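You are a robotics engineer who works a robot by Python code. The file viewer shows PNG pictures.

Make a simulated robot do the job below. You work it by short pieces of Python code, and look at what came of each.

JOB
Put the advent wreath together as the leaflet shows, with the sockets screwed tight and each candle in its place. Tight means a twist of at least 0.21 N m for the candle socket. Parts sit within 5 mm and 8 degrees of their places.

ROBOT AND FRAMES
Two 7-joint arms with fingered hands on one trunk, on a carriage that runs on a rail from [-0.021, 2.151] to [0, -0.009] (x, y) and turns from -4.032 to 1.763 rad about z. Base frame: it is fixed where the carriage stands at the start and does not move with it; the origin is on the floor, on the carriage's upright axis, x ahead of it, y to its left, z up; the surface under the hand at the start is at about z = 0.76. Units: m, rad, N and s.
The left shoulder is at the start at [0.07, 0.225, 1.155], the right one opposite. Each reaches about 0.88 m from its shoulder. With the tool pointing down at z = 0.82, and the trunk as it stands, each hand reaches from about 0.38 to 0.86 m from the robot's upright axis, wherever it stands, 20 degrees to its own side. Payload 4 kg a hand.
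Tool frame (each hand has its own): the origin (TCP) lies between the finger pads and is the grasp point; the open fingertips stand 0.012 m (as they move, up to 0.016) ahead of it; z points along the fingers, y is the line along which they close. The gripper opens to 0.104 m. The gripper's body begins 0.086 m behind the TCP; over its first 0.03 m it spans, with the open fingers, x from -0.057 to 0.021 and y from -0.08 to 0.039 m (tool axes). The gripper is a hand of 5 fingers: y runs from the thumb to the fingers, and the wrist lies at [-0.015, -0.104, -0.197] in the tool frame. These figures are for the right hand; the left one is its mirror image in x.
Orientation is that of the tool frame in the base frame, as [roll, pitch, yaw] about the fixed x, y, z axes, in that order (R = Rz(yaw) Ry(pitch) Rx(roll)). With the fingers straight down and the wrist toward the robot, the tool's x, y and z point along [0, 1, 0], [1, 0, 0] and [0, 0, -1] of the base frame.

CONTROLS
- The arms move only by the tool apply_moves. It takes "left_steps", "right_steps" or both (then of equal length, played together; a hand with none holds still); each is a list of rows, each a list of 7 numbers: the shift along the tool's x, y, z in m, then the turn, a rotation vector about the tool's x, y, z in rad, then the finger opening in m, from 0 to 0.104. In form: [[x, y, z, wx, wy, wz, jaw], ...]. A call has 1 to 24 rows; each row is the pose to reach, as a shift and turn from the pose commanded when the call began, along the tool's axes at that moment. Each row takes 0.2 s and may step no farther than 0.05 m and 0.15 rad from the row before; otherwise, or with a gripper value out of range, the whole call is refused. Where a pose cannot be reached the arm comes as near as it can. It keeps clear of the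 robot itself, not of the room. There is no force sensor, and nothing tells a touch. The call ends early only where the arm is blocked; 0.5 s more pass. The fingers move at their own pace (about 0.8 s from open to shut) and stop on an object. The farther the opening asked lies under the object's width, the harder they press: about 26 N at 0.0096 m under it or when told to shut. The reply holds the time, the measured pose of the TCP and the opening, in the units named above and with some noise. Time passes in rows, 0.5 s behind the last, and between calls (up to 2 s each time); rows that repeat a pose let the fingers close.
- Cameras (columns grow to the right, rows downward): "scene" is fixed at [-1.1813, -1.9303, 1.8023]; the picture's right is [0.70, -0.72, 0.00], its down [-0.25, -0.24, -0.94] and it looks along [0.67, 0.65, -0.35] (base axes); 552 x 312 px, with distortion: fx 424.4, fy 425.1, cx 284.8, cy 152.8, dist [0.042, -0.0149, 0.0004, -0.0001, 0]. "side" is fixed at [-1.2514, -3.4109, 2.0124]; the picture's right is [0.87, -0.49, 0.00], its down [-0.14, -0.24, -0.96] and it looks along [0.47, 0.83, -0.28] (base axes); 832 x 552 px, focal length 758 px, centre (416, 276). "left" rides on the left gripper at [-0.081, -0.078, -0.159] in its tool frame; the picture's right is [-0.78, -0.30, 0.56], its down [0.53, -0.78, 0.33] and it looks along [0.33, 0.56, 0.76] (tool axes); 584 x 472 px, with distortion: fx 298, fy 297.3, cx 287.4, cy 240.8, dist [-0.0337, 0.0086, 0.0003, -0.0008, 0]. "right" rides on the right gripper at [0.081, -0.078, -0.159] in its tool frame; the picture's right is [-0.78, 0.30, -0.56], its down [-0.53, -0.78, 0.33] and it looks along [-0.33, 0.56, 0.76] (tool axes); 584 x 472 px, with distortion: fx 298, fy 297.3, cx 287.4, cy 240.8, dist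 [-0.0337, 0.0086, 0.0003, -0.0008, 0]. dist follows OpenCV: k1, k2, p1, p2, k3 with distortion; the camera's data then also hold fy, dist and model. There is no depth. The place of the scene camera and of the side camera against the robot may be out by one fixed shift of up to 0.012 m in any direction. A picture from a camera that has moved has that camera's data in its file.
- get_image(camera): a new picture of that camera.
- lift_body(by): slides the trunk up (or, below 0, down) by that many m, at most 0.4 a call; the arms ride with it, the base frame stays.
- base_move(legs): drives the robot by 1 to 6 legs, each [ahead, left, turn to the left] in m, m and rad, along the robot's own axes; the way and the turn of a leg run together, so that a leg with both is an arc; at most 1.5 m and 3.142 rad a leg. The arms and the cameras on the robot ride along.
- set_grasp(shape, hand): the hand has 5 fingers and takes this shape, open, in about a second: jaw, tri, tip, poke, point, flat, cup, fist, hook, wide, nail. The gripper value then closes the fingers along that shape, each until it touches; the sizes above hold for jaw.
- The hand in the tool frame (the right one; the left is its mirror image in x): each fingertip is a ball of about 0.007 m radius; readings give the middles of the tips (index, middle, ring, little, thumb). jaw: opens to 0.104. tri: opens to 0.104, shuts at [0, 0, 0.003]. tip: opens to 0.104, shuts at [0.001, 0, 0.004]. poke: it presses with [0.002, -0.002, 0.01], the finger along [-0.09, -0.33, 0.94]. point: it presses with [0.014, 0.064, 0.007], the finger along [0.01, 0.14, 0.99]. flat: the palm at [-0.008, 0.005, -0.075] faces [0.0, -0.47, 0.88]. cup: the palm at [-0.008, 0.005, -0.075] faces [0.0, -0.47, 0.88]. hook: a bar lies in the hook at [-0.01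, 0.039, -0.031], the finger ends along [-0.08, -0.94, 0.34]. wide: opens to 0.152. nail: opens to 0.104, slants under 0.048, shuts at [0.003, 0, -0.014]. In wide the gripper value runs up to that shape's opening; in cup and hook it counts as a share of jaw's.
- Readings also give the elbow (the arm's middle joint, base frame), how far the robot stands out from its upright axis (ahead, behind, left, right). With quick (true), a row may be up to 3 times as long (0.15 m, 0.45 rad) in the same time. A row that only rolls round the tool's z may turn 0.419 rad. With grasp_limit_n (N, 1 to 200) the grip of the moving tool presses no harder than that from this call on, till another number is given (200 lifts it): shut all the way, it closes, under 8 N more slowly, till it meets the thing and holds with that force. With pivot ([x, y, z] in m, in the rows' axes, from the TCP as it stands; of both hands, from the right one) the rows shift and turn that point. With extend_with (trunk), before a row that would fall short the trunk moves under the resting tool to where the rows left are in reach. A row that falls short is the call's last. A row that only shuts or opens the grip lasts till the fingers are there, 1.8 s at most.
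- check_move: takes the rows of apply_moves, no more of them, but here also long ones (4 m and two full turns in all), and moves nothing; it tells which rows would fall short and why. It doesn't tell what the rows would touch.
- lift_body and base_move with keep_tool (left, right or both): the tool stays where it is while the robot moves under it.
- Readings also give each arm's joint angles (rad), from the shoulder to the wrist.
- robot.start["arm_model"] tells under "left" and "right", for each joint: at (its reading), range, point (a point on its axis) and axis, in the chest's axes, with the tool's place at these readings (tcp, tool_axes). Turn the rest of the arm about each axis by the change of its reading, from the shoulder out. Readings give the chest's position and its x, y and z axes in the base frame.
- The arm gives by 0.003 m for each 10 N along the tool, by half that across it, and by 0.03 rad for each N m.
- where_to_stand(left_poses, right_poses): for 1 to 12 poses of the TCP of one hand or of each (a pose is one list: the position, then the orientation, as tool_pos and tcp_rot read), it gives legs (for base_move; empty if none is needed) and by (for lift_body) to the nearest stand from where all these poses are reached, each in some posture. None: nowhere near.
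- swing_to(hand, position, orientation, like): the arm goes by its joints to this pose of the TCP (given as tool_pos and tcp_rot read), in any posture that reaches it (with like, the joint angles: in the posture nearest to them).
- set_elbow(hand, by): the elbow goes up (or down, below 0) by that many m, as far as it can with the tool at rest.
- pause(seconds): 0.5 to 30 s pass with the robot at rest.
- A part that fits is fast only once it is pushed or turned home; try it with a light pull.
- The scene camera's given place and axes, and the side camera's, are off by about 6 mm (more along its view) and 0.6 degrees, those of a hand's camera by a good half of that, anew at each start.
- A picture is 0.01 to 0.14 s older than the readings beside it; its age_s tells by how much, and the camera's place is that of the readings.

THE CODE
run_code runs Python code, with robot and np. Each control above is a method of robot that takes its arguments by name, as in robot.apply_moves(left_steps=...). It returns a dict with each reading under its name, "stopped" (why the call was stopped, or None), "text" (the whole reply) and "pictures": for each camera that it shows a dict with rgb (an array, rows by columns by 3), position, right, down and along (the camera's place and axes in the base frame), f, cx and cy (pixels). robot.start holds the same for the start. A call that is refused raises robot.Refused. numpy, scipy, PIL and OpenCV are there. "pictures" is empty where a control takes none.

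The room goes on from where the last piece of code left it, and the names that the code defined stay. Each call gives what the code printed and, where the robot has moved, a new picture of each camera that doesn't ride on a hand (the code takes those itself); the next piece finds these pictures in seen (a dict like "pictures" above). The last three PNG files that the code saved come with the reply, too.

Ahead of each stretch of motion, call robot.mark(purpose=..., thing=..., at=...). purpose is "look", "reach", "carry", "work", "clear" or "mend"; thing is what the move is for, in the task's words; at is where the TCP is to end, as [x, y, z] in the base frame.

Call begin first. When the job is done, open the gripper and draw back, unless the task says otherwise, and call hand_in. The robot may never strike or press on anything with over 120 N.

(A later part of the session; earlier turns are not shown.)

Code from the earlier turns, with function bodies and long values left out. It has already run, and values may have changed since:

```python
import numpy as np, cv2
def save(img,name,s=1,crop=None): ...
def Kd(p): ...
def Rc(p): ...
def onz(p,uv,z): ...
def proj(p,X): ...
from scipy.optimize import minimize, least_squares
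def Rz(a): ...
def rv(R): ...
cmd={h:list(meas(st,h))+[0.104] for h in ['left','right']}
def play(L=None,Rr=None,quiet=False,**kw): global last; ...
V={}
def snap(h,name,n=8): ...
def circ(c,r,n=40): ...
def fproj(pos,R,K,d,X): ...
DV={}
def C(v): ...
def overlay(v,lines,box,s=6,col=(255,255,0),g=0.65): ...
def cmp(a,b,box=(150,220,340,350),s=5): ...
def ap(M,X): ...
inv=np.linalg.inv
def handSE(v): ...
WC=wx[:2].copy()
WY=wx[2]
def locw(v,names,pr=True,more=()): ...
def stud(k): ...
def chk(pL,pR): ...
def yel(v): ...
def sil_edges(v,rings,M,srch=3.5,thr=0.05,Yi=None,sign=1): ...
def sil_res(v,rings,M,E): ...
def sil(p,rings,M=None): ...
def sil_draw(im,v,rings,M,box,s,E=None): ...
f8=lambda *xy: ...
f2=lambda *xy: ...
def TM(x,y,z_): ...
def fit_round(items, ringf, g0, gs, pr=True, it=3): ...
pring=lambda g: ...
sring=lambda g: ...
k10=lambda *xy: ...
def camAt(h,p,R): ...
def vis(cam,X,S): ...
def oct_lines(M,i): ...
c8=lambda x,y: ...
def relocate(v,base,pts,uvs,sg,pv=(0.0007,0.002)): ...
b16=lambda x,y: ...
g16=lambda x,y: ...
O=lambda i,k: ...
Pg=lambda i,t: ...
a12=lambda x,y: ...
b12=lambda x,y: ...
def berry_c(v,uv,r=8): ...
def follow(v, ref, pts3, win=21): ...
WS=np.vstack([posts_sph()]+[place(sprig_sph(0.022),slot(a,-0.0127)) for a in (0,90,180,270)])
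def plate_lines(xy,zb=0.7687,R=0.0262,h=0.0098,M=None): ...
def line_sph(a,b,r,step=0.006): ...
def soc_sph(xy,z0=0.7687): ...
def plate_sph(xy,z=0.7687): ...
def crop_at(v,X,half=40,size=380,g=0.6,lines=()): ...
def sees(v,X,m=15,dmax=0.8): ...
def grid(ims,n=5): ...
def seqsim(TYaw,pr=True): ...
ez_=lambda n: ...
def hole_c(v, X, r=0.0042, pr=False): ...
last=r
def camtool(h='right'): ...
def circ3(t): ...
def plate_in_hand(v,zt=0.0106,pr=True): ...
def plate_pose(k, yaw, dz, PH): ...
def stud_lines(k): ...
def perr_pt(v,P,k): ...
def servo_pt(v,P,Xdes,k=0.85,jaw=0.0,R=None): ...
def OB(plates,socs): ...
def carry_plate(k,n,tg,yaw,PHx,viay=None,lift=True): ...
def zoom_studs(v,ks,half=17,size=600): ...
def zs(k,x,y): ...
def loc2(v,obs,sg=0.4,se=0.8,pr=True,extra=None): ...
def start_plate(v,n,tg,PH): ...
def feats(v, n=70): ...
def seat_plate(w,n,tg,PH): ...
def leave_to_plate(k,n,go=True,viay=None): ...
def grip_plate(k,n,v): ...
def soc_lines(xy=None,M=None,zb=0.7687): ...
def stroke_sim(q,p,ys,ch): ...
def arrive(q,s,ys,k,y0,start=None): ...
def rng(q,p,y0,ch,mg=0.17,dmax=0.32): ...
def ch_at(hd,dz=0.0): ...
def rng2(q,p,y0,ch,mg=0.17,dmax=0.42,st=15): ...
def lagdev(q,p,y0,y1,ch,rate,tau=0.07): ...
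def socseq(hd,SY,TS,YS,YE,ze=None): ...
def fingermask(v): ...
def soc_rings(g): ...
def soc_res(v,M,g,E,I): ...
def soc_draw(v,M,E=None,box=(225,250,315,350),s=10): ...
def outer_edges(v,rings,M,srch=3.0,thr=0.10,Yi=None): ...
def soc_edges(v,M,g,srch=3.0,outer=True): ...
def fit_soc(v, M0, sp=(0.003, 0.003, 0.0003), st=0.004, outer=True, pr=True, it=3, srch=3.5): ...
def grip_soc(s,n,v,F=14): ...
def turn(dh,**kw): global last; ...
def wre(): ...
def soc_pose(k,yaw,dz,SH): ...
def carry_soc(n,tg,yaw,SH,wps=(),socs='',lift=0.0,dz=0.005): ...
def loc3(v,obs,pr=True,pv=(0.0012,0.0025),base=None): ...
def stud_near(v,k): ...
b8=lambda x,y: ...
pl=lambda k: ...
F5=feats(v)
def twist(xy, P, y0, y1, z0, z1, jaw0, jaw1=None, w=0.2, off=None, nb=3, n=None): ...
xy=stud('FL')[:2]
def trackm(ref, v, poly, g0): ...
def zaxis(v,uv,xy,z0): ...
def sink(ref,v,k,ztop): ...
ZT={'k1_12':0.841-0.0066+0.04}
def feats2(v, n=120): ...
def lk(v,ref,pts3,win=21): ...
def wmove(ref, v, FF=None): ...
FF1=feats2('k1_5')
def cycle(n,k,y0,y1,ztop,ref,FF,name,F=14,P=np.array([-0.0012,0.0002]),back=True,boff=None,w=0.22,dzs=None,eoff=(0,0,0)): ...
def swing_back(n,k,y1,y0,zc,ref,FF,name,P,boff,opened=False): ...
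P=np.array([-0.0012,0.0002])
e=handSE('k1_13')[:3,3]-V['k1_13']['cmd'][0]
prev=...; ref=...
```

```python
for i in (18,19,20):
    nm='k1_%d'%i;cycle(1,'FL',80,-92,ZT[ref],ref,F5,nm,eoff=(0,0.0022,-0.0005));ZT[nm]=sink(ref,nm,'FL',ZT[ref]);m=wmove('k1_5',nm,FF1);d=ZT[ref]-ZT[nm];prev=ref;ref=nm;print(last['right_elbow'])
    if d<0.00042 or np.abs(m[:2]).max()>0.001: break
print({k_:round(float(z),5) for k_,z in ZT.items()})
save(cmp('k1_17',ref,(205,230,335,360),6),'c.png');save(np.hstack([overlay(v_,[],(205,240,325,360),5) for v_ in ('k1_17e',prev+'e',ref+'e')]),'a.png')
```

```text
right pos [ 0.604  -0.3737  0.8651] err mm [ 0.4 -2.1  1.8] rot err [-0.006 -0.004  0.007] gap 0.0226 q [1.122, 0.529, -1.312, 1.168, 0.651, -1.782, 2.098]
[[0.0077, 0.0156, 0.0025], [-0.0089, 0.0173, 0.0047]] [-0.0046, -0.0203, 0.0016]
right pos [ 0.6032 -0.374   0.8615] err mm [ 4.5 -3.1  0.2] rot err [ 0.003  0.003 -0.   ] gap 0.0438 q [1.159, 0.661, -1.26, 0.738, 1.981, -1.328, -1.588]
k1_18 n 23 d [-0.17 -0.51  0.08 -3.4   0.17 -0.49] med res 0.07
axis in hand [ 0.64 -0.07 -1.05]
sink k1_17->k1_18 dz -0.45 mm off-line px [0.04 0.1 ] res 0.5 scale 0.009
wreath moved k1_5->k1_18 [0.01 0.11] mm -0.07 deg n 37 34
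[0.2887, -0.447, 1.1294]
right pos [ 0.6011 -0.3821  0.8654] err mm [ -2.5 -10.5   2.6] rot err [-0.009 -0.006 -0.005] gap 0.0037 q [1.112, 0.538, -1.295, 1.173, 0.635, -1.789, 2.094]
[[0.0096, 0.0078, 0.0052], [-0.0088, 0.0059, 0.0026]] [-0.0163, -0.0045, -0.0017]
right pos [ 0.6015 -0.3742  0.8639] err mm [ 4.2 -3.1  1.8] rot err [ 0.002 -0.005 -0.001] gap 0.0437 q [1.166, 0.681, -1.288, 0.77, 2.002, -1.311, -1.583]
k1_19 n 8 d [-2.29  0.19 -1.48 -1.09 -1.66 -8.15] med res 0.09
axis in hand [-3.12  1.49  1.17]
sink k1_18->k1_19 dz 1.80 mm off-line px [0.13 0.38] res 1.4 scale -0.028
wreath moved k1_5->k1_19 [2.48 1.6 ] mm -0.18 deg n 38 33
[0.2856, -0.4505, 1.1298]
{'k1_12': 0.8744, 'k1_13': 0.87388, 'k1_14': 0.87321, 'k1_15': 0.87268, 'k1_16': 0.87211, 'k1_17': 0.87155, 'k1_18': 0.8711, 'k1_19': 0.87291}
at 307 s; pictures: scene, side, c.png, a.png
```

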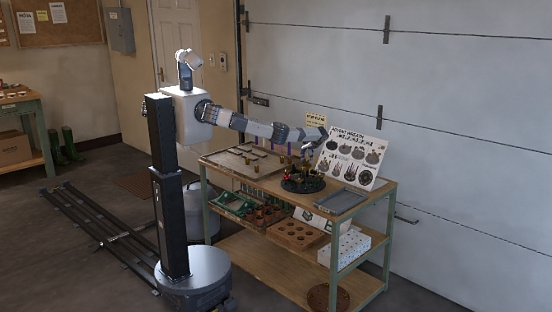

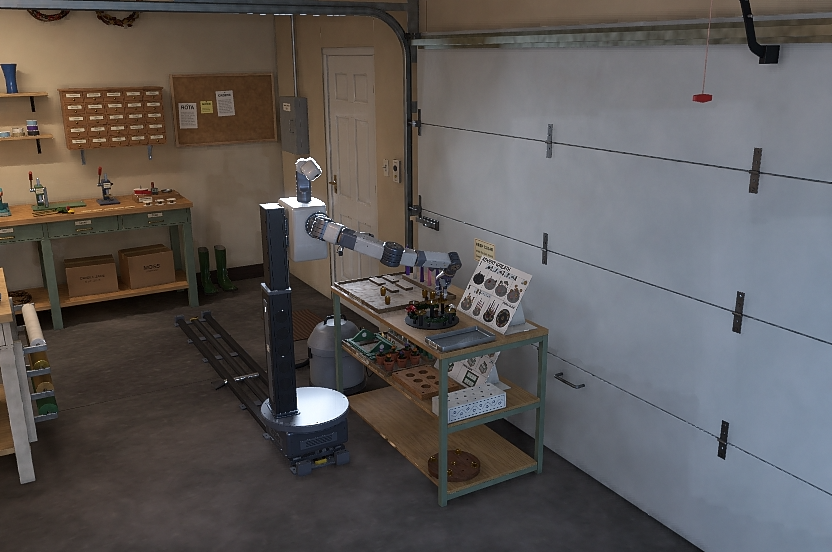

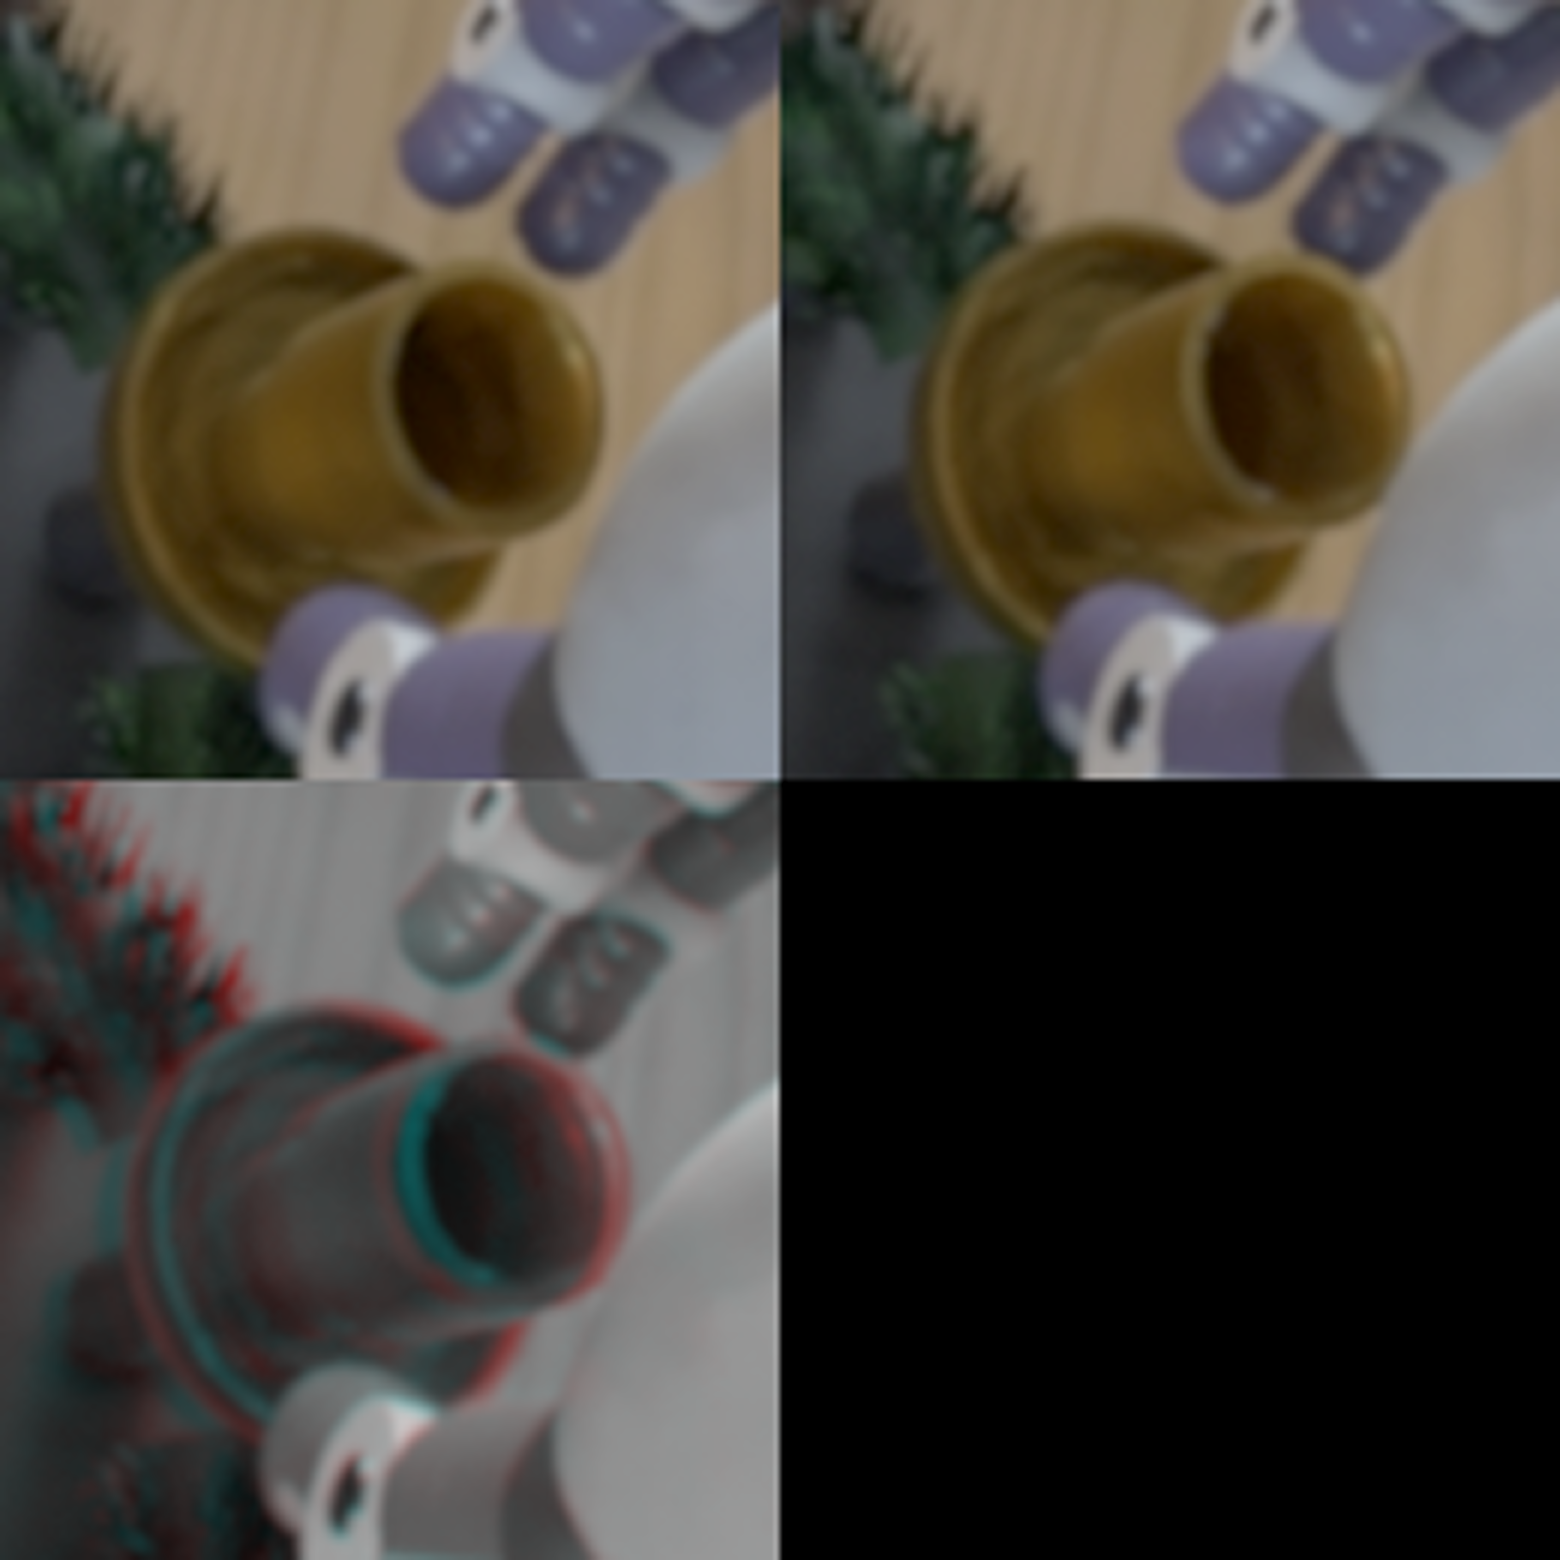

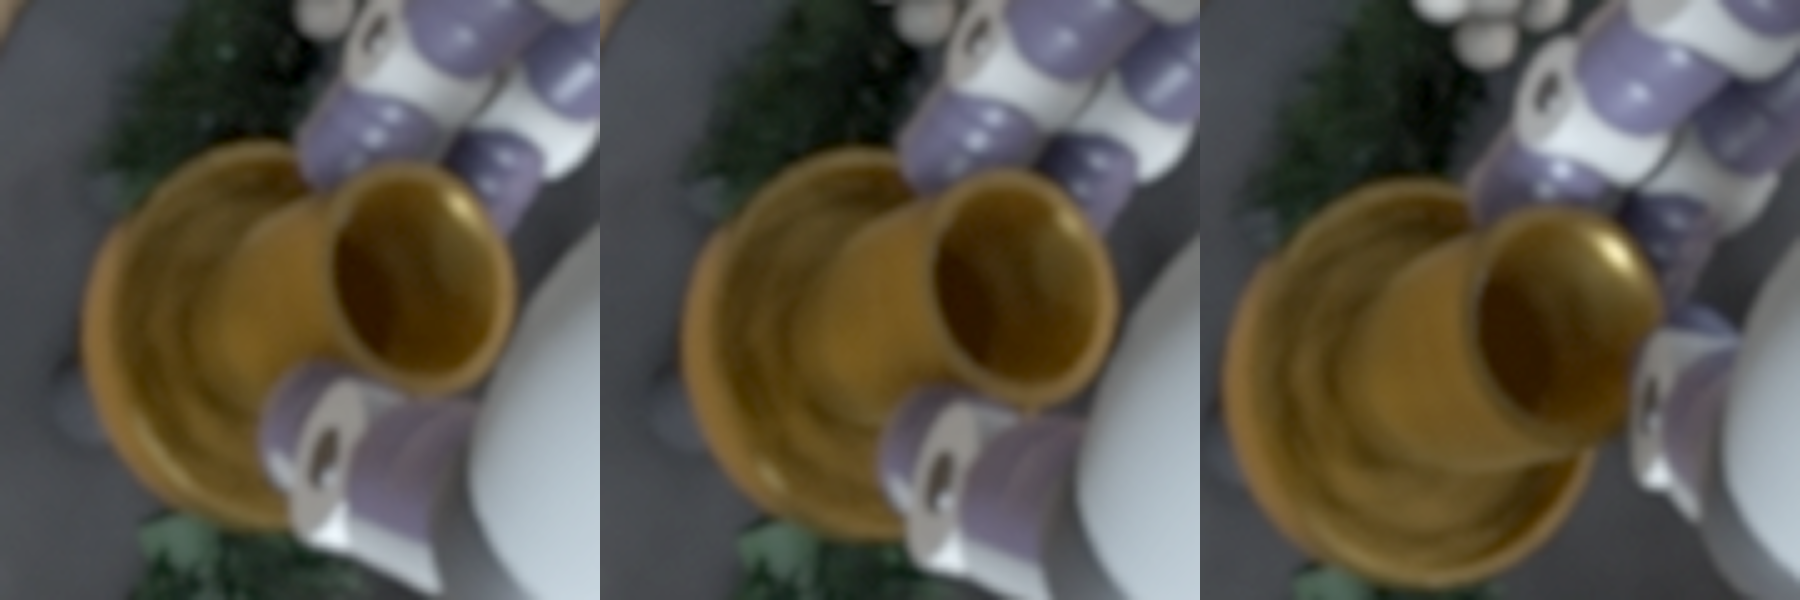

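```python
WH=[]   # history of wreath moves
def wupdate(m):
    global WC,WY,WS
    WH.append((WC.copy(),WY));c0=np.r_[WC,0];WS=WS.copy();WS[:,:3]=(WS[:,:3]-c0)@Rz(m[2]).T+c0+np.r_[m[:2],0];WC=WC+m[:2];WY=WY+m[2];print('WC',WC,'WY',WY)
def sink2(ref,v,xa,xb,ztop):
    X=np.r_[xa[:2],ztop];poly=proj(C(ref),circ(X,0.0132,40));u0=proj(C(ref),X)[0];g=proj(C(v),np.r_[xb[:2],ztop])[0]-u0
    c0,d,res,sc=trackm(ref,v,poly,g);z,r_=zaxis(v,u0+d,xb,ztop);print('sink %s->%s dz %.2f mm'%(ref,v,(z-ztop)*1e3),'off-line px',np.round(r_,2),'res %.1f'%res);return z
DV.pop('k1_19');m=wmove('k1_18','k1_19');m2=wmove('k1_5','k1_19',FF1)
xa=stud('FL').copy();wupdate(m);xb=stud('FL').copy();xy=xb[:2]
ZT['k1_19']=sink2('k1_18','k1_19',xa,xb,ZT['k1_18'])
print('axis in hand',np.round(ap(inv(handSE('k1_19')),np.r_[xy,0.864])*1e3,2))
# sink relative to the plate, all views
def plate_uv(ref,v,k,xy):
    zc=stud(k)[2]-0.0065;p=C(ref);cam=p['position'][:2]-xy;a0=np.arctan2(cam[1],cam[0]);aa=a0+np.radians(np.linspace(-50,80,20))
    poly=proj(p,np.vstack([np.c_[xy[0]+0.0285*np.cos(aa),xy[1]+0.0285*np.sin(aa),np.full(20,zc-0.004)],np.c_[xy[0]+0.022*np.cos(aa[::-1]),xy[1]+0.022*np.sin(aa[::-1]),np.full(20,zc)]]));return poly
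for a,b in (('k1_12','k1_18'),('k1_17','k1_18'),('k1_16','k1_18')): sink2(a,b,xa,xa,ZT[a])
save(np.hstack([overlay(v_,soc_lines(M=TM(*x_[:2],ZT[v_]-0.04))+plate_lines(x_[:2],0.8265,R=0.0266,h=0.008),(205,250,315,360),8) for v_,x_ in (('k1_18',xa),('k1_19',xb))]),'b.png')
save(np.hstack([overlay(v_,[],(215,255,315,355),9,g=0.5) for v_ in ('k1_12','k1_19')]),'a.png')
```

```text
wreath moved k1_18->k1_19 [1.95 1.78] mm -0.18 deg n 41 37
wreath moved k1_5->k1_19 [2.48 1.6 ] mm -0.18 deg n 38 33
WC [ 0.5146 -0.4206] WY -0.2932254702237019
sink k1_18->k1_19 dz 0.57 mm off-line px [-0.05 -0.14] res 1.3
axis in hand [-3.51  2.26  0.31]
sink k1_12->k1_18 dz -3.27 mm off-line px [-0.06 -0.17] res 1.0
sink k1_17->k1_18 dz -0.45 mm off-line px [0.04 0.1 ] res 0.5
sink k1_16->k1_18 dz -0.96 mm off-line px [0.01 0.03] res 0.6
at 307 s; pictures: b.png, a.png
```

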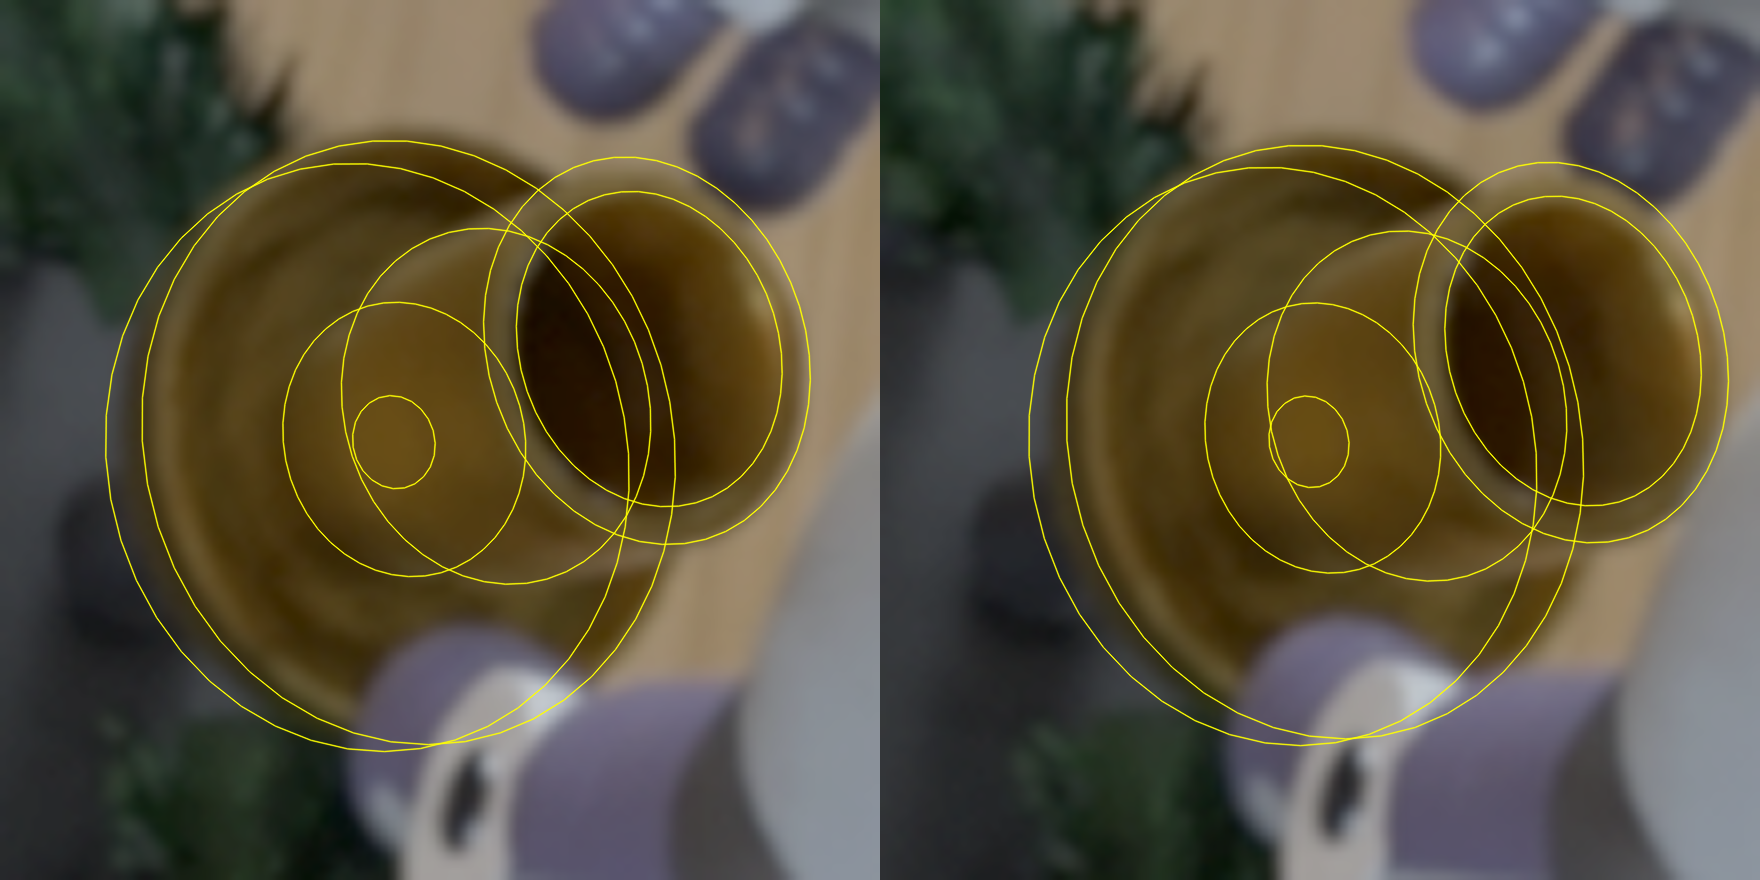

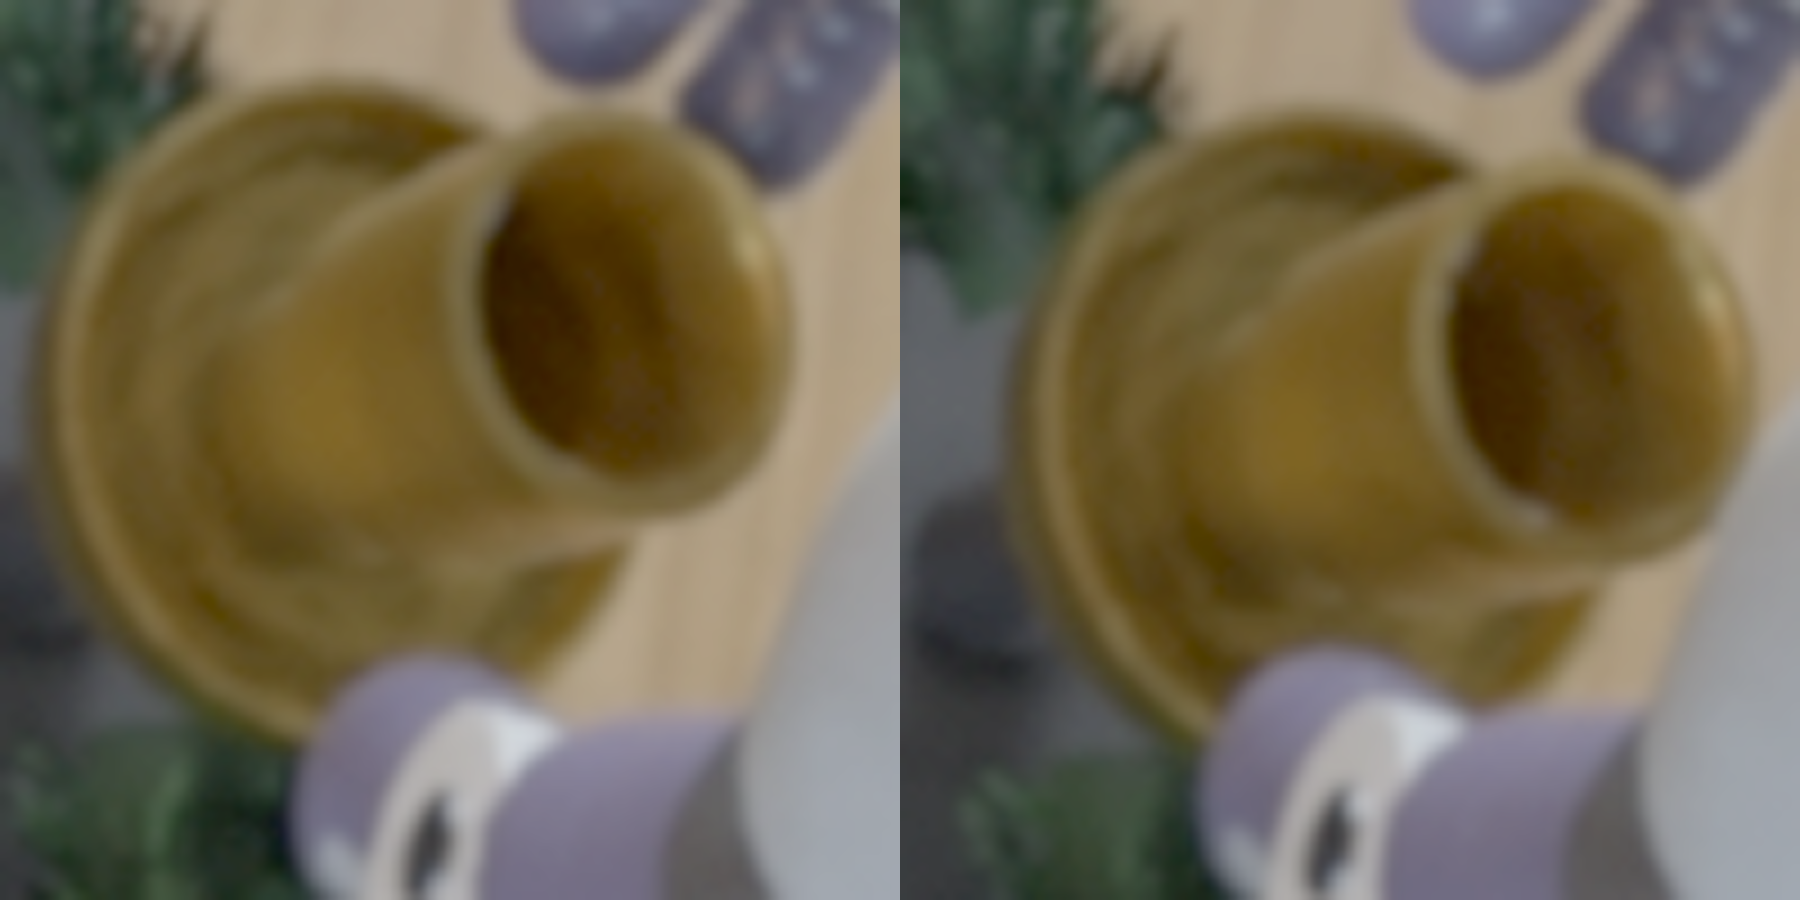

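```python
def relsink(ref,v,k,xa,xb,ztop,pr=True):
    # socket rim against the plate's rim: free of camera and base shifts
    zp=stud(k)[2]-0.008
    Xs=np.r_[xa[:2],ztop];polyS=proj(C(ref),circ(Xs,0.0132,40));us=proj(C(ref),Xs)[0];gs=proj(C(v),np.r_[xb[:2],ztop])[0]-us
    c0,ds,r1,_=trackm(ref,v,polyS,gs)
    polyP=plate_uv(ref,v,k,xa[:2]);Xp=onz(C(ref),polyP.mean(0),zp);up=polyP.mean(0);gp=proj(C(v),Xp+np.r_[xb[:2]-xa[:2],0])[0]-up
    c1,dp,r2,_=trackm(ref,v,polyP,gp);sh=onz(C(v),up+dp,zp)-Xp
    z,r_=zaxis(v,us+ds,xa[:2]+sh[:2],ztop)
    if pr: print('rel %s->%s dz %.2f mm'%(ref,v,(z-ztop)*1e3),'plate shift',np.round(sh[:2]*1e3,2),'off-line',np.round(r_,2),'res %.1f %.1f'%(r1,r2))
    return z
ks=['k1_%d'%i for i in range(12,20)]
for a,b in zip(ks[:-1],ks[1:]): relsink(a,b,'FL',xa,xb if b=='k1_19' else xa,ZT[a])
relsink('k1_17','k1_19','FL',xa,xb,ZT['k1_17']);relsink('k1_16','k1_19','FL',xa,xb,ZT['k1_16'])
im=overlay('k1_18',[],(205,250,315,360),8);pp=((plate_uv('k1_18','k1_19','FL',xa[:2])-[205,250]+.5)*8).astype(np.int32);cv2.polylines(im,[pp],True,(255,255,0),1);save(im,'a.png')
```

```text
rel k1_12->k1_13 dz 0.11 mm plate shift [-0.37 -0.28] off-line [-0.1  -0.26] res 0.9 1.5
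rel k1_13->k1_14 dz -0.20 mm plate shift [-0.66  0.33] off-line [-0.34 -0.92] res 0.6 1.2
rel k1_14->k1_15 dz -0.16 mm plate shift [-0.25 -0.11] off-line [-0.09 -0.24] res 0.6 1.2
rel k1_15->k1_16 dz -1.20 mm plate shift [0.5 0.1] off-line [0.14 0.37] res 0.7 1.2
rel k1_16->k1_17 dz -0.14 mm plate shift [-0.38  0.  ] off-line [-0.14 -0.38] res 0.8 1.2
rel k1_17->k1_18 dz -0.63 mm plate shift [ 0.25 -0.12] off-line [0.17 0.46] res 0.5 1.2
rel k1_18->k1_19 dz 1.04 mm plate shift [1.59 1.6 ] off-line [-0.24 -0.69] res 1.3 2.9
rel k1_17->k1_19 dz 0.50 mm plate shift [1.62 1.68] off-line [-0.24 -0.69] res 1.2 2.2
rel k1_16->k1_19 dz 0.25 mm plate shift [1.44 1.58] off-line [-0.28 -0.8 ] res 1.4 2.4
at 307 s; pictures: a.png
```

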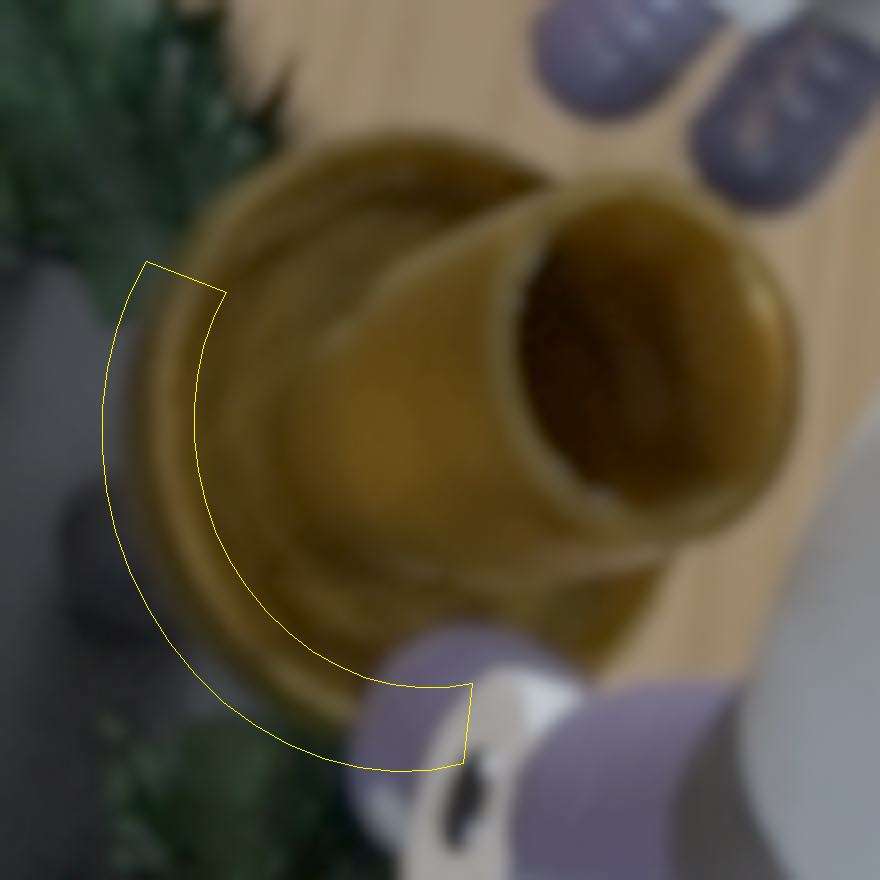

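```python
from scipy.ndimage import map_coordinates,gaussian_filter
def trackp(ref,v,poly,z,sh0=(0,0,0),mode='xy'):
    # patch on the horizontal plane z, warped through the geometry; solves its shift in xy (or z)
    A=gaussian_filter(V[ref]['rgb'].astype(float),(0.6,0.6,0));B=gaussian_filter(V[v]['rgb'].astype(float),(0.6,0.6,0))
    m=np.zeros(A.shape[:2],np.uint8);cv2.fillPoly(m,[np.round(poly).astype(np.int32)],1);yy,xx=np.nonzero(m);a=A[yy,xx]
    pa=C(ref);K,d=Kd(pa);un=cv2.undistortPoints(np.c_[xx,yy].astype(float)[:,None],K,d)[:,0];D=np.c_[un,np.ones(len(un))]@Rc(pa);X=pa['position']+D*((z-pa['position'][2])/D[:,2])[:,None];pb=C(v)
    def f(p):
        u=fproj(pb['position'],Rc(pb),*Kd(pb),X+np.array(sh0)+np.r_[p[:2],0]*1e-3);b=np.stack([map_coordinates(B[...,c_],u.T[::-1],order=1) for c_ in range(3)],1);return (b*p[2:5]+p[5]-a).ravel()
    o=least_squares(f,np.r_[0,0,1,1,1,0],loss='soft_l1',f_scale=2.5,x_scale=[1,1,.05,.05,.05,3],diff_step=None)
    return o.x[:2]*1e-3+np.array(sh0)[:2],np.median(np.abs(o.fun))
def plate_poly(ref,k,xy,a=(-125,25)):
    zc=stud(k)[2]-0.0065;p=C(ref);cam=p['position'][:2]-xy[:2];a0=np.arctan2(cam[1],cam[0]);aa=a0+np.radians(np.linspace(*a,24))
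    return proj(p,np.vstack([np.c_[xy[0]+0.0275*np.cos(aa),xy[1]+0.0275*np.sin(aa),np.full(24,zc-0.002)],np.c_[xy[0]+0.0225*np.cos(aa[::-1]),xy[1]+0.0225*np.sin(aa[::-1]),np.full(24,zc)]]))
def relsink(ref,v,k,xa,xb,ztop,pr=True):
    sh0=np.r_[xb[:2]-xa[:2],0];sp,r2=trackp(ref,v,plate_poly(ref,k,xa),stud(k)[2]-0.0065,sh0)
    Xs=np.r_[xa[:2],ztop];ss,r1=trackp(ref,v,proj(C(ref),circ(Xs,0.0132,40)),ztop,sh0)
    u=proj(C(v),Xs+np.r_[ss,0])[0];z,r_=zaxis(v,u,xa[:2]+sp,ztop)
    if pr: print('rel %s->%s dz %.2f mm'%(ref,v,(z-ztop)*1e3),'plate shift',np.round(sp*1e3,2),'rim shift',np.round(ss*1e3,2),'off-line',np.round(r_,2),'res %.1f %.1f'%(r1,r2))
    return z
for a,b in zip(ks[:-1],ks[1:]): relsink(a,b,'FL',xa,xb if b=='k1_19' else xa,ZT[a])
relsink('k1_17','k1_19','FL',xa,xb,ZT['k1_17']);relsink('k1_16','k1_19','FL',xa,xb,ZT['k1_16'])
im=overlay('k1_18',[],(205,250,315,360),8);pp=((plate_poly('k1_18','FL',xa[:2])-[205,250]+.5)*8).astype(np.int32);cv2.polylines(im,[pp],True,(255,255,0),1);save(im,'a.png')
```

```text
rel k1_12->k1_13 dz -0.41 mm plate shift [ 0.05 -0.22] rim shift [-0.21 -0.37] off-line [0.02 0.05] res 0.9 0.9
rel k1_13->k1_14 dz -0.52 mm plate shift [-0.04  0.11] rim shift [-0.28 -0.2 ] off-line [-0.06 -0.18] res 0.8 1.1
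rel k1_14->k1_15 dz -0.53 mm plate shift [ 0.   -0.03] rim shift [-0.28 -0.3 ] off-line [-0.04 -0.11] res 0.6 0.8
rel k1_15->k1_16 dz -0.45 mm plate shift [ 0.01 -0.1 ] rim shift [-0.32 -0.2 ] off-line [0.06 0.16] res 0.7 1.0
rel k1_16->k1_17 dz -0.53 mm plate shift [0.   0.04] rim shift [-0.29 -0.23] off-line [-0.03 -0.08] res 0.8 1.0
rel k1_17->k1_18 dz -0.27 mm plate shift [-0.15  0.04] rim shift [-0.27 -0.13] off-line [-0.04 -0.11] res 0.6 0.9
rel k1_18->k1_19 dz 0.03 mm plate shift [2.65 1.37] rim shift [2.5  1.64] off-line [0.17 0.48] res 1.4 1.2
rel k1_17->k1_19 dz -0.31 mm plate shift [2.53 1.46] rim shift [2.23 1.49] off-line [0.1  0.29] res 1.5 1.2
rel k1_16->k1_19 dz -0.86 mm plate shift [2.55 1.49] rim shift [1.94 1.23] off-line [0.07 0.19] res 1.5 0.9
at 307 s; pictures: a.png
```

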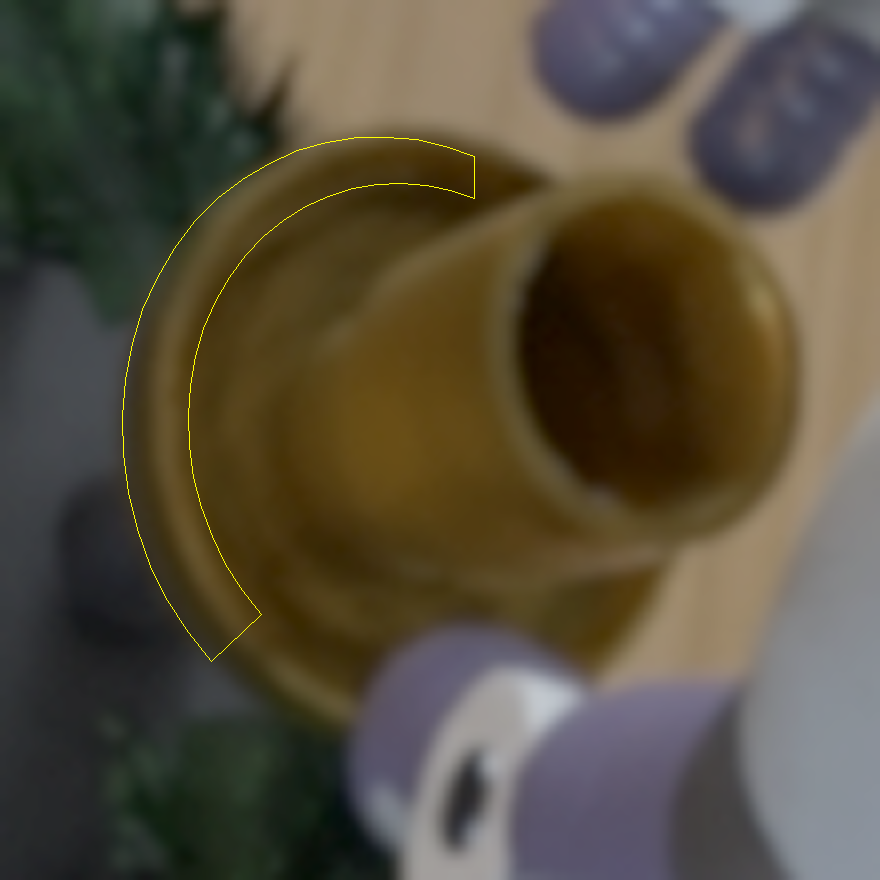

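```python
wupdate(np.array([0.0006,-0.0003,0]));xy=stud('FL')[:2];ZT['k1_19']=ZT['k1_18']
ref='k1_19';Hn=handSE(ref);c=cmd['right'];Pt=np.array([-0.0035,0.0]);zc=ZT[ref]-0.0072
print('axis in hand',np.round(ap(inv(Hn),np.r_[xy,zc])*1e3,2))
g=np.r_[xy,zc]-c[1]@np.r_[Pt,0];e=Hn[:3,3]-c[0];p0=g-0.9*e;print(e,p0-c[0])
F19=sum(feats2(ref),[])
robot.mark(purpose='work',thing='tighten candle socket 1',at=g.round(3).tolist())
r=play(Rr=[[p0,c[1],0.036],[p0,c[1],0.0]],grasp_limit_n=18);snap('right','t1_0',10);follow('t1_0',ref,F19)
def state(v,xy,zc):
    H=handSE(v);c_=V[v]['cmd'];t=V[v]['tips']
    print(v,'axis',np.round(ap(inv(H),np.r_[xy,zc])*1e3,2),'pos err',np.round((H[:3,3]-c_[0])*1e3,2),'rot err mrad',np.round(rv(H[:3,:3]@c_[1].T)*1e3,2),'read',np.round(rv(V[v]['tcp'][1]@c_[1].T)*1e3,1),'tips',np.round(t[[0,1,4]]*1e3,1).tolist())
state(ref,xy,zc);state('t1_0',xy,zc)
tw=twist(xy,Pt,80,66,zc,zc,0.0,w=0.1,n=3)
for s_ in tw: s_[0]=s_[0]+0.8*(p0-g)
r=play(Rr=tw);snap('right','t1_1',10);follow('t1_1','t1_0',F19,win=15);state('t1_1',xy,zc)
save(np.hstack([overlay(v_,[],(205,240,325,360),5) for v_ in ('k1_19','t1_0','t1_1')]),'a.png')
```

```text
WC [ 0.5152 -0.4209] WY -0.2932254702237019
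axis in hand [-4.16  2.07  0.4 ]
[ 0.0034 -0.0029  0.0022] [ 0.0014  0.0016 -0.0002]
right pos [ 0.6031 -0.3706  0.8633] err mm [ 4.5 -1.1  1.4] rot err [-0.001 -0.005 -0.002] gap 0.021 q [1.166, 0.675, -1.288, 0.771, 1.998, -1.306, -1.576]
t1_0 n 66 d [-1.44 -0.25 -1.43 -0.17  0.68  0.67] med res 0.09
k1_19 axis [-4.16  2.07  0.4 ] pos err [ 3.39 -2.9   2.21] rot err mrad [-0.14 -3.64 -3.75] read [ 1.7 -5.4 -1.1] tips [[9.2, 29.6, 3.7], [-9.1, 29.1, 4.1], [0.1, -29.9, 2.4]]
t1_0 axis [-3.62 -0.53 -0.76] pos err [ 3.03 -2.04  1.21] rot err mrad [-2.78 -1.99 -5.98] read [-1.5 -4.8 -2.1] tips [[8.8, 14.6, 3.9], [-7.4, 17.0, 3.4], [1.0, -19.9, 2.8]]
right pos [ 0.601  -0.3711  0.8623] err mm [ 1.5 -1.9 -0. ] rot err [ 0.003 -0.006  0.009] gap 0.0185 q [1.121, 0.775, -1.276, 0.96, 1.965, -1.117, -1.306]
t1_1 n 40 d [ 1.24 -0.29  0.69 -0.85 -2.61 -0.35] med res 0.63
t1_1 axis [-4.73  0.09 -0.83] pos err [ 1.27 -1.68  0.77] rot err mrad [0.11 1.1  2.99] read [ 2.6 -5.5  9.3] tips [[9.2, 12.3, 3.1], [-7.8, 18.3, 4.1], [-2.3, -20.5, 2.9]]
at 310 s; pictures: scene, side, a.png
```

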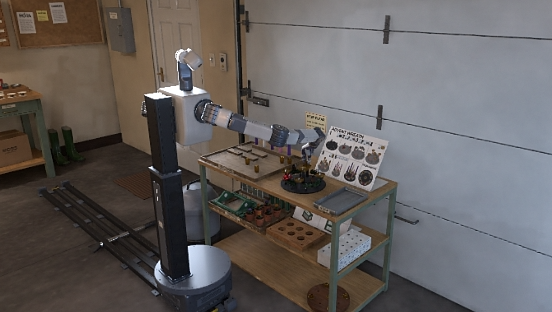

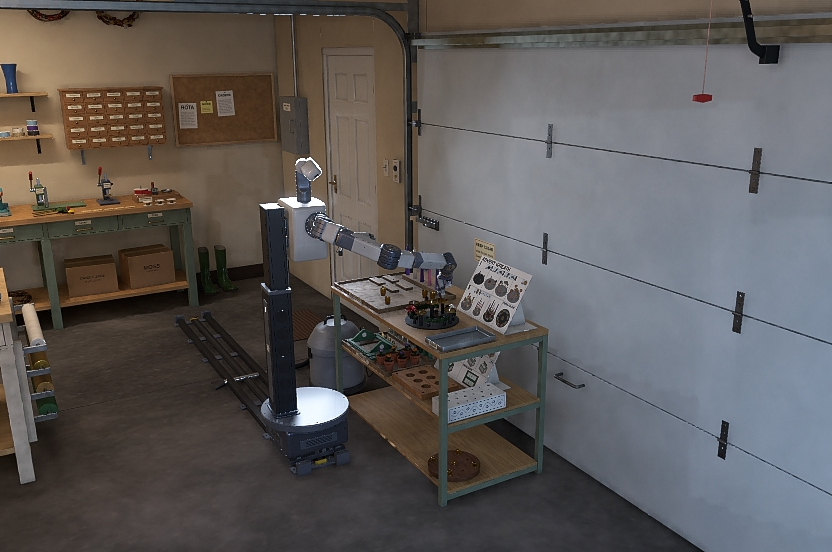

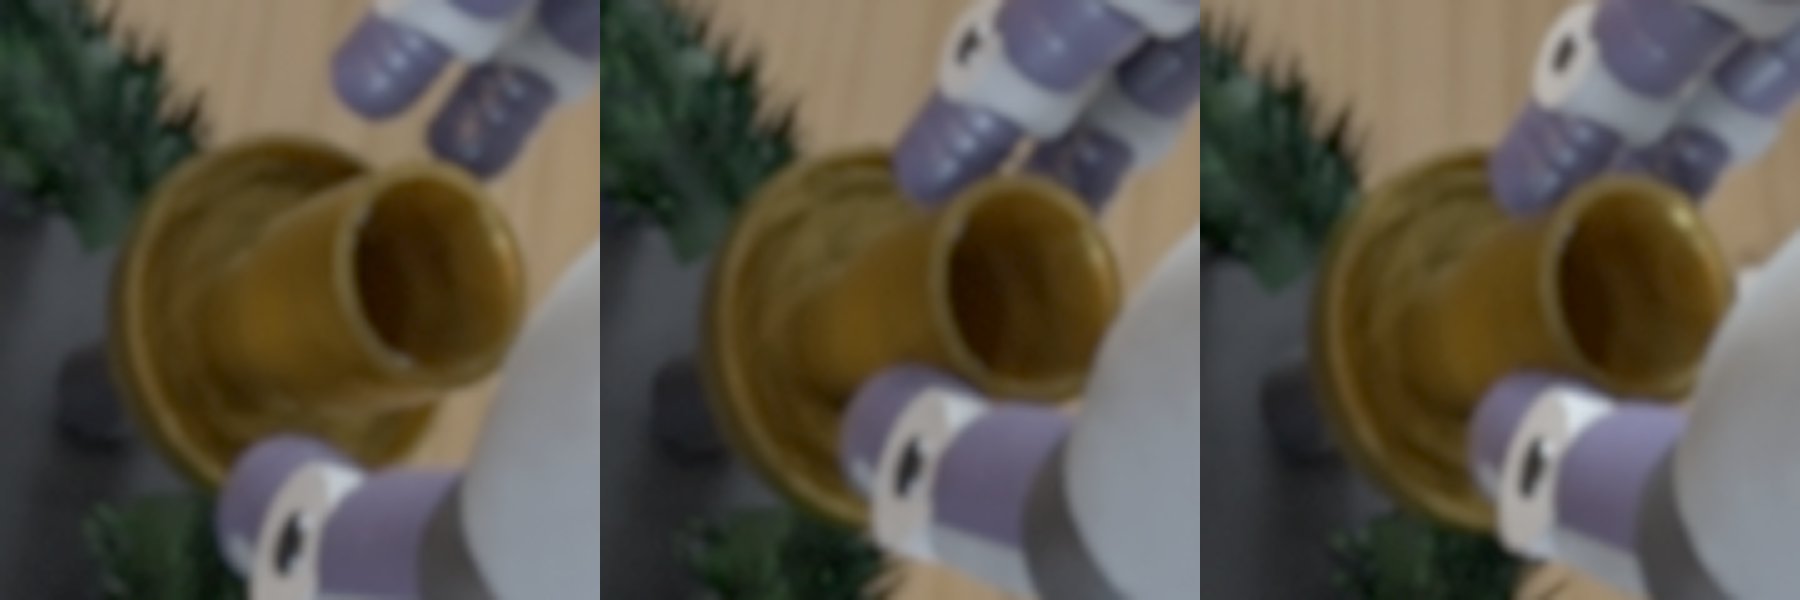

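```python
c=cmd['right'];o_=c[0]-(np.r_[xy,zc]-c[1]@np.r_[Pt,0])
tw=twist(xy,Pt,66,54,zc,zc,0.0,w=0.1,n=3)
for i,s_ in enumerate(tw): s_[0]=s_[0]+o_*(1-0.15*(i+1))
r=play(Rr=tw);snap('right','t1_2',12);F11=sum(feats2('t1_1'),[]);follow('t1_2','t1_1',F11,win=15);state('t1_2',xy,zc)
save(np.hstack([overlay(v_,[],(205,240,325,360),5) for v_ in ('t1_0','t1_1','t1_2')]),'a.png')
```

```text
right pos [ 0.6022 -0.3705  0.8634] err mm [ 1.2 -1.   0.4] rot err [-0.002 -0.002  0.013] gap 0.0185 q [1.121, 0.841, -1.332, 1.093, 1.916, -0.946, -1.054]
t1_2 n 22 d [ 0.56  0.38  0.6   2.64  0.87 -3.27] med res 0.86
t1_2 axis [-2.57 -0.31 -1.15] pos err [ 2.25 -1.47 -0.28] rot err mrad [-3.43  1.03 13.61] read [-2.2 -2.1 12.7] tips [[9.7, 13.3, 4.0], [-9.1, 16.5, 3.3], [-0.9, -19.8, 4.4]]
at 311 s; pictures: scene, side, a.png
```

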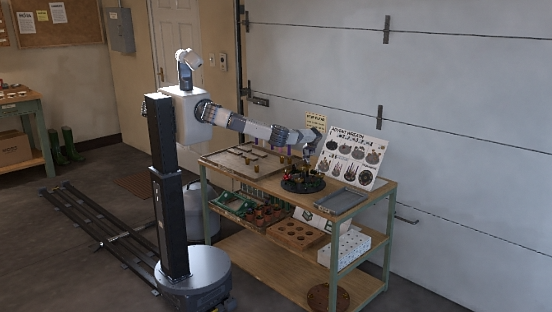

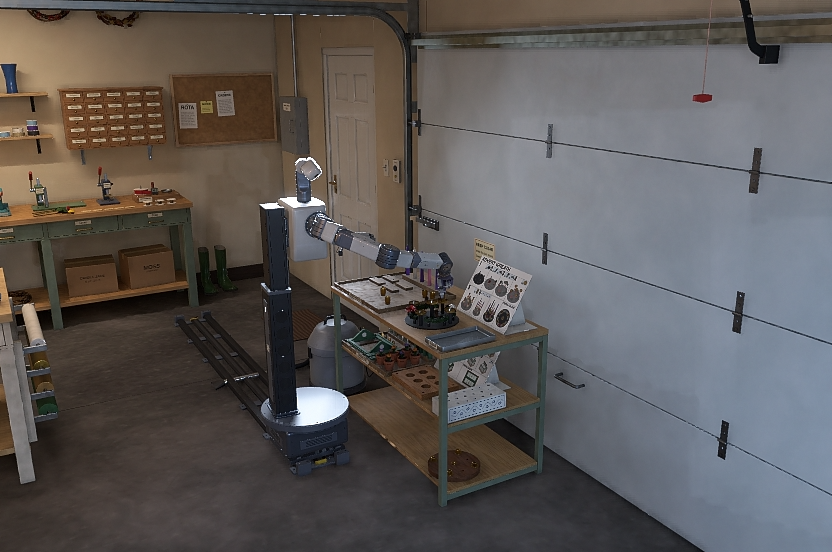

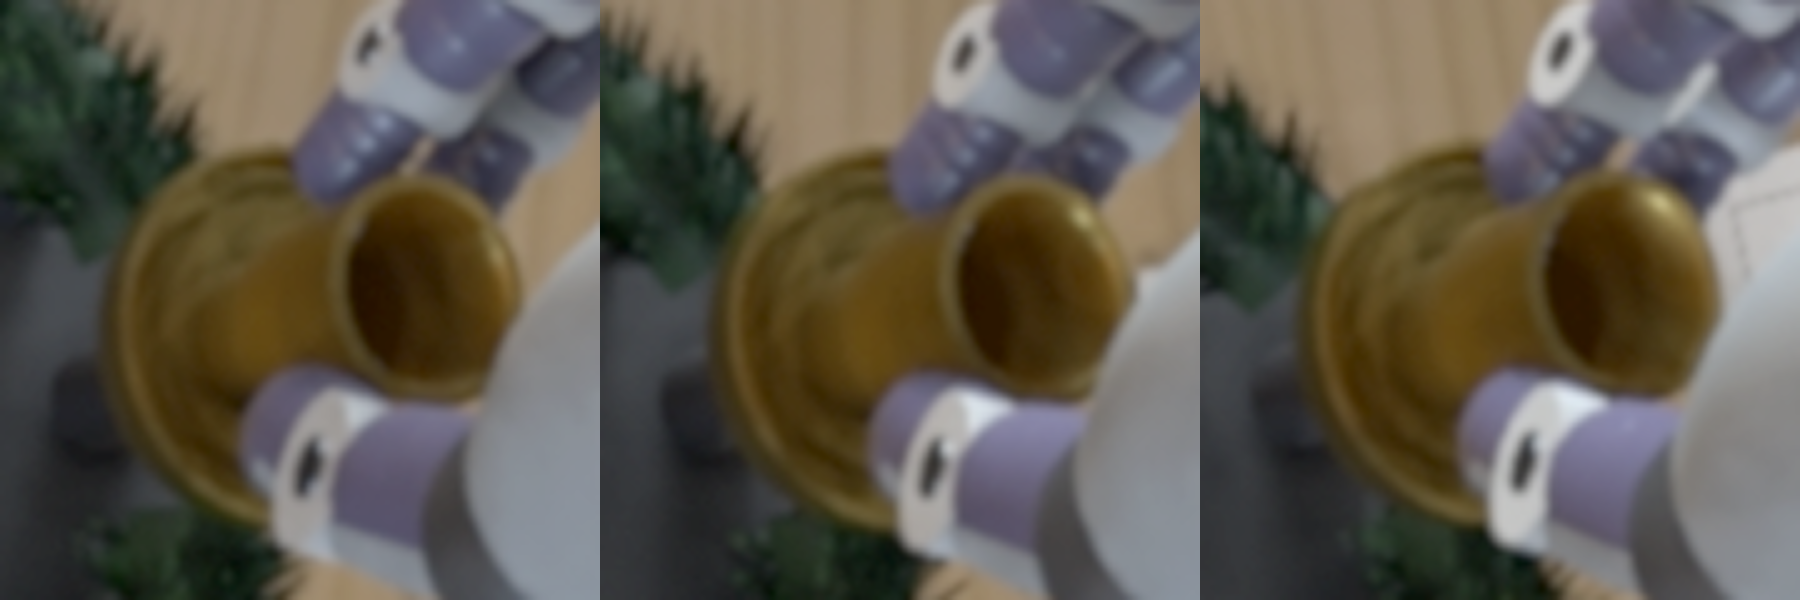

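```python
c=cmd['right'];robot.mark(purpose='clear',thing='candle socket 1',at=c[0].round(3).tolist())
r=play(Rr=[[c[0],c[1],0.046]]);snap('right','t1_3',12);F12=sum(feats2('t1_2'),[]);follow('t1_3','t1_2',F12);state('t1_2',xy,zc);state('t1_3',xy,zc)
Ha,Hb=handSE('t1_2'),handSE('t1_3');print('spring',np.round(rv(Hb[:3,:3]@Ha[:3,:3].T)*1e3,2),np.round((Hb[:3,3]-Ha[:3,3])*1e3,2),'tool',np.round(Ha[:3,:3].T@(Hb[:3,3]-Ha[:3,3])*1e3,2))
wmove('t1_2','t1_3')
save(cmp('t1_2','t1_3',(205,230,335,360),6),'c.png')
```

```text
right pos [ 0.6051 -0.3713  0.8633] err mm [ 4.1 -1.8  0.3] rot err [-0.002 -0.004  0.003] gap 0.0461 q [1.124, 0.841, -1.333, 1.093, 1.913, -0.941, -1.04]
t1_3 n 55 d [ 0.21  1.29  0.2   1.85  1.42 -0.28] med res 0.16
t1_2 axis [-2.57 -0.31 -1.15] pos err [ 2.25 -1.47 -0.28] rot err mrad [-3.43  1.03 13.61] read [-2.2 -2.1 12.7] tips [[9.7, 13.3, 4.0], [-9.1, 16.5, 3.3], [-0.9, -19.8, 4.4]]
t1_3 axis [-0.83 -1.3  -0.05] pos err [ 4.26 -1.67  0.82] rot err mrad [-2.63 -1.3   2.76] read [-1.9 -3.6  2.7] tips [[9.4, 30.5, 4.2], [-9.7, 30.7, 3.1], [0.3, -31.8, 2.6]]
spring [  0.81  -2.34 -10.85] [ 2.01 -0.2   1.11] tool [-1.76  1.   -1.11]
wreath moved t1_2->t1_3 [-0.3   0.42] mm -0.01 deg n 20 37
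at 313 s; pictures: scene, side, c.png
```

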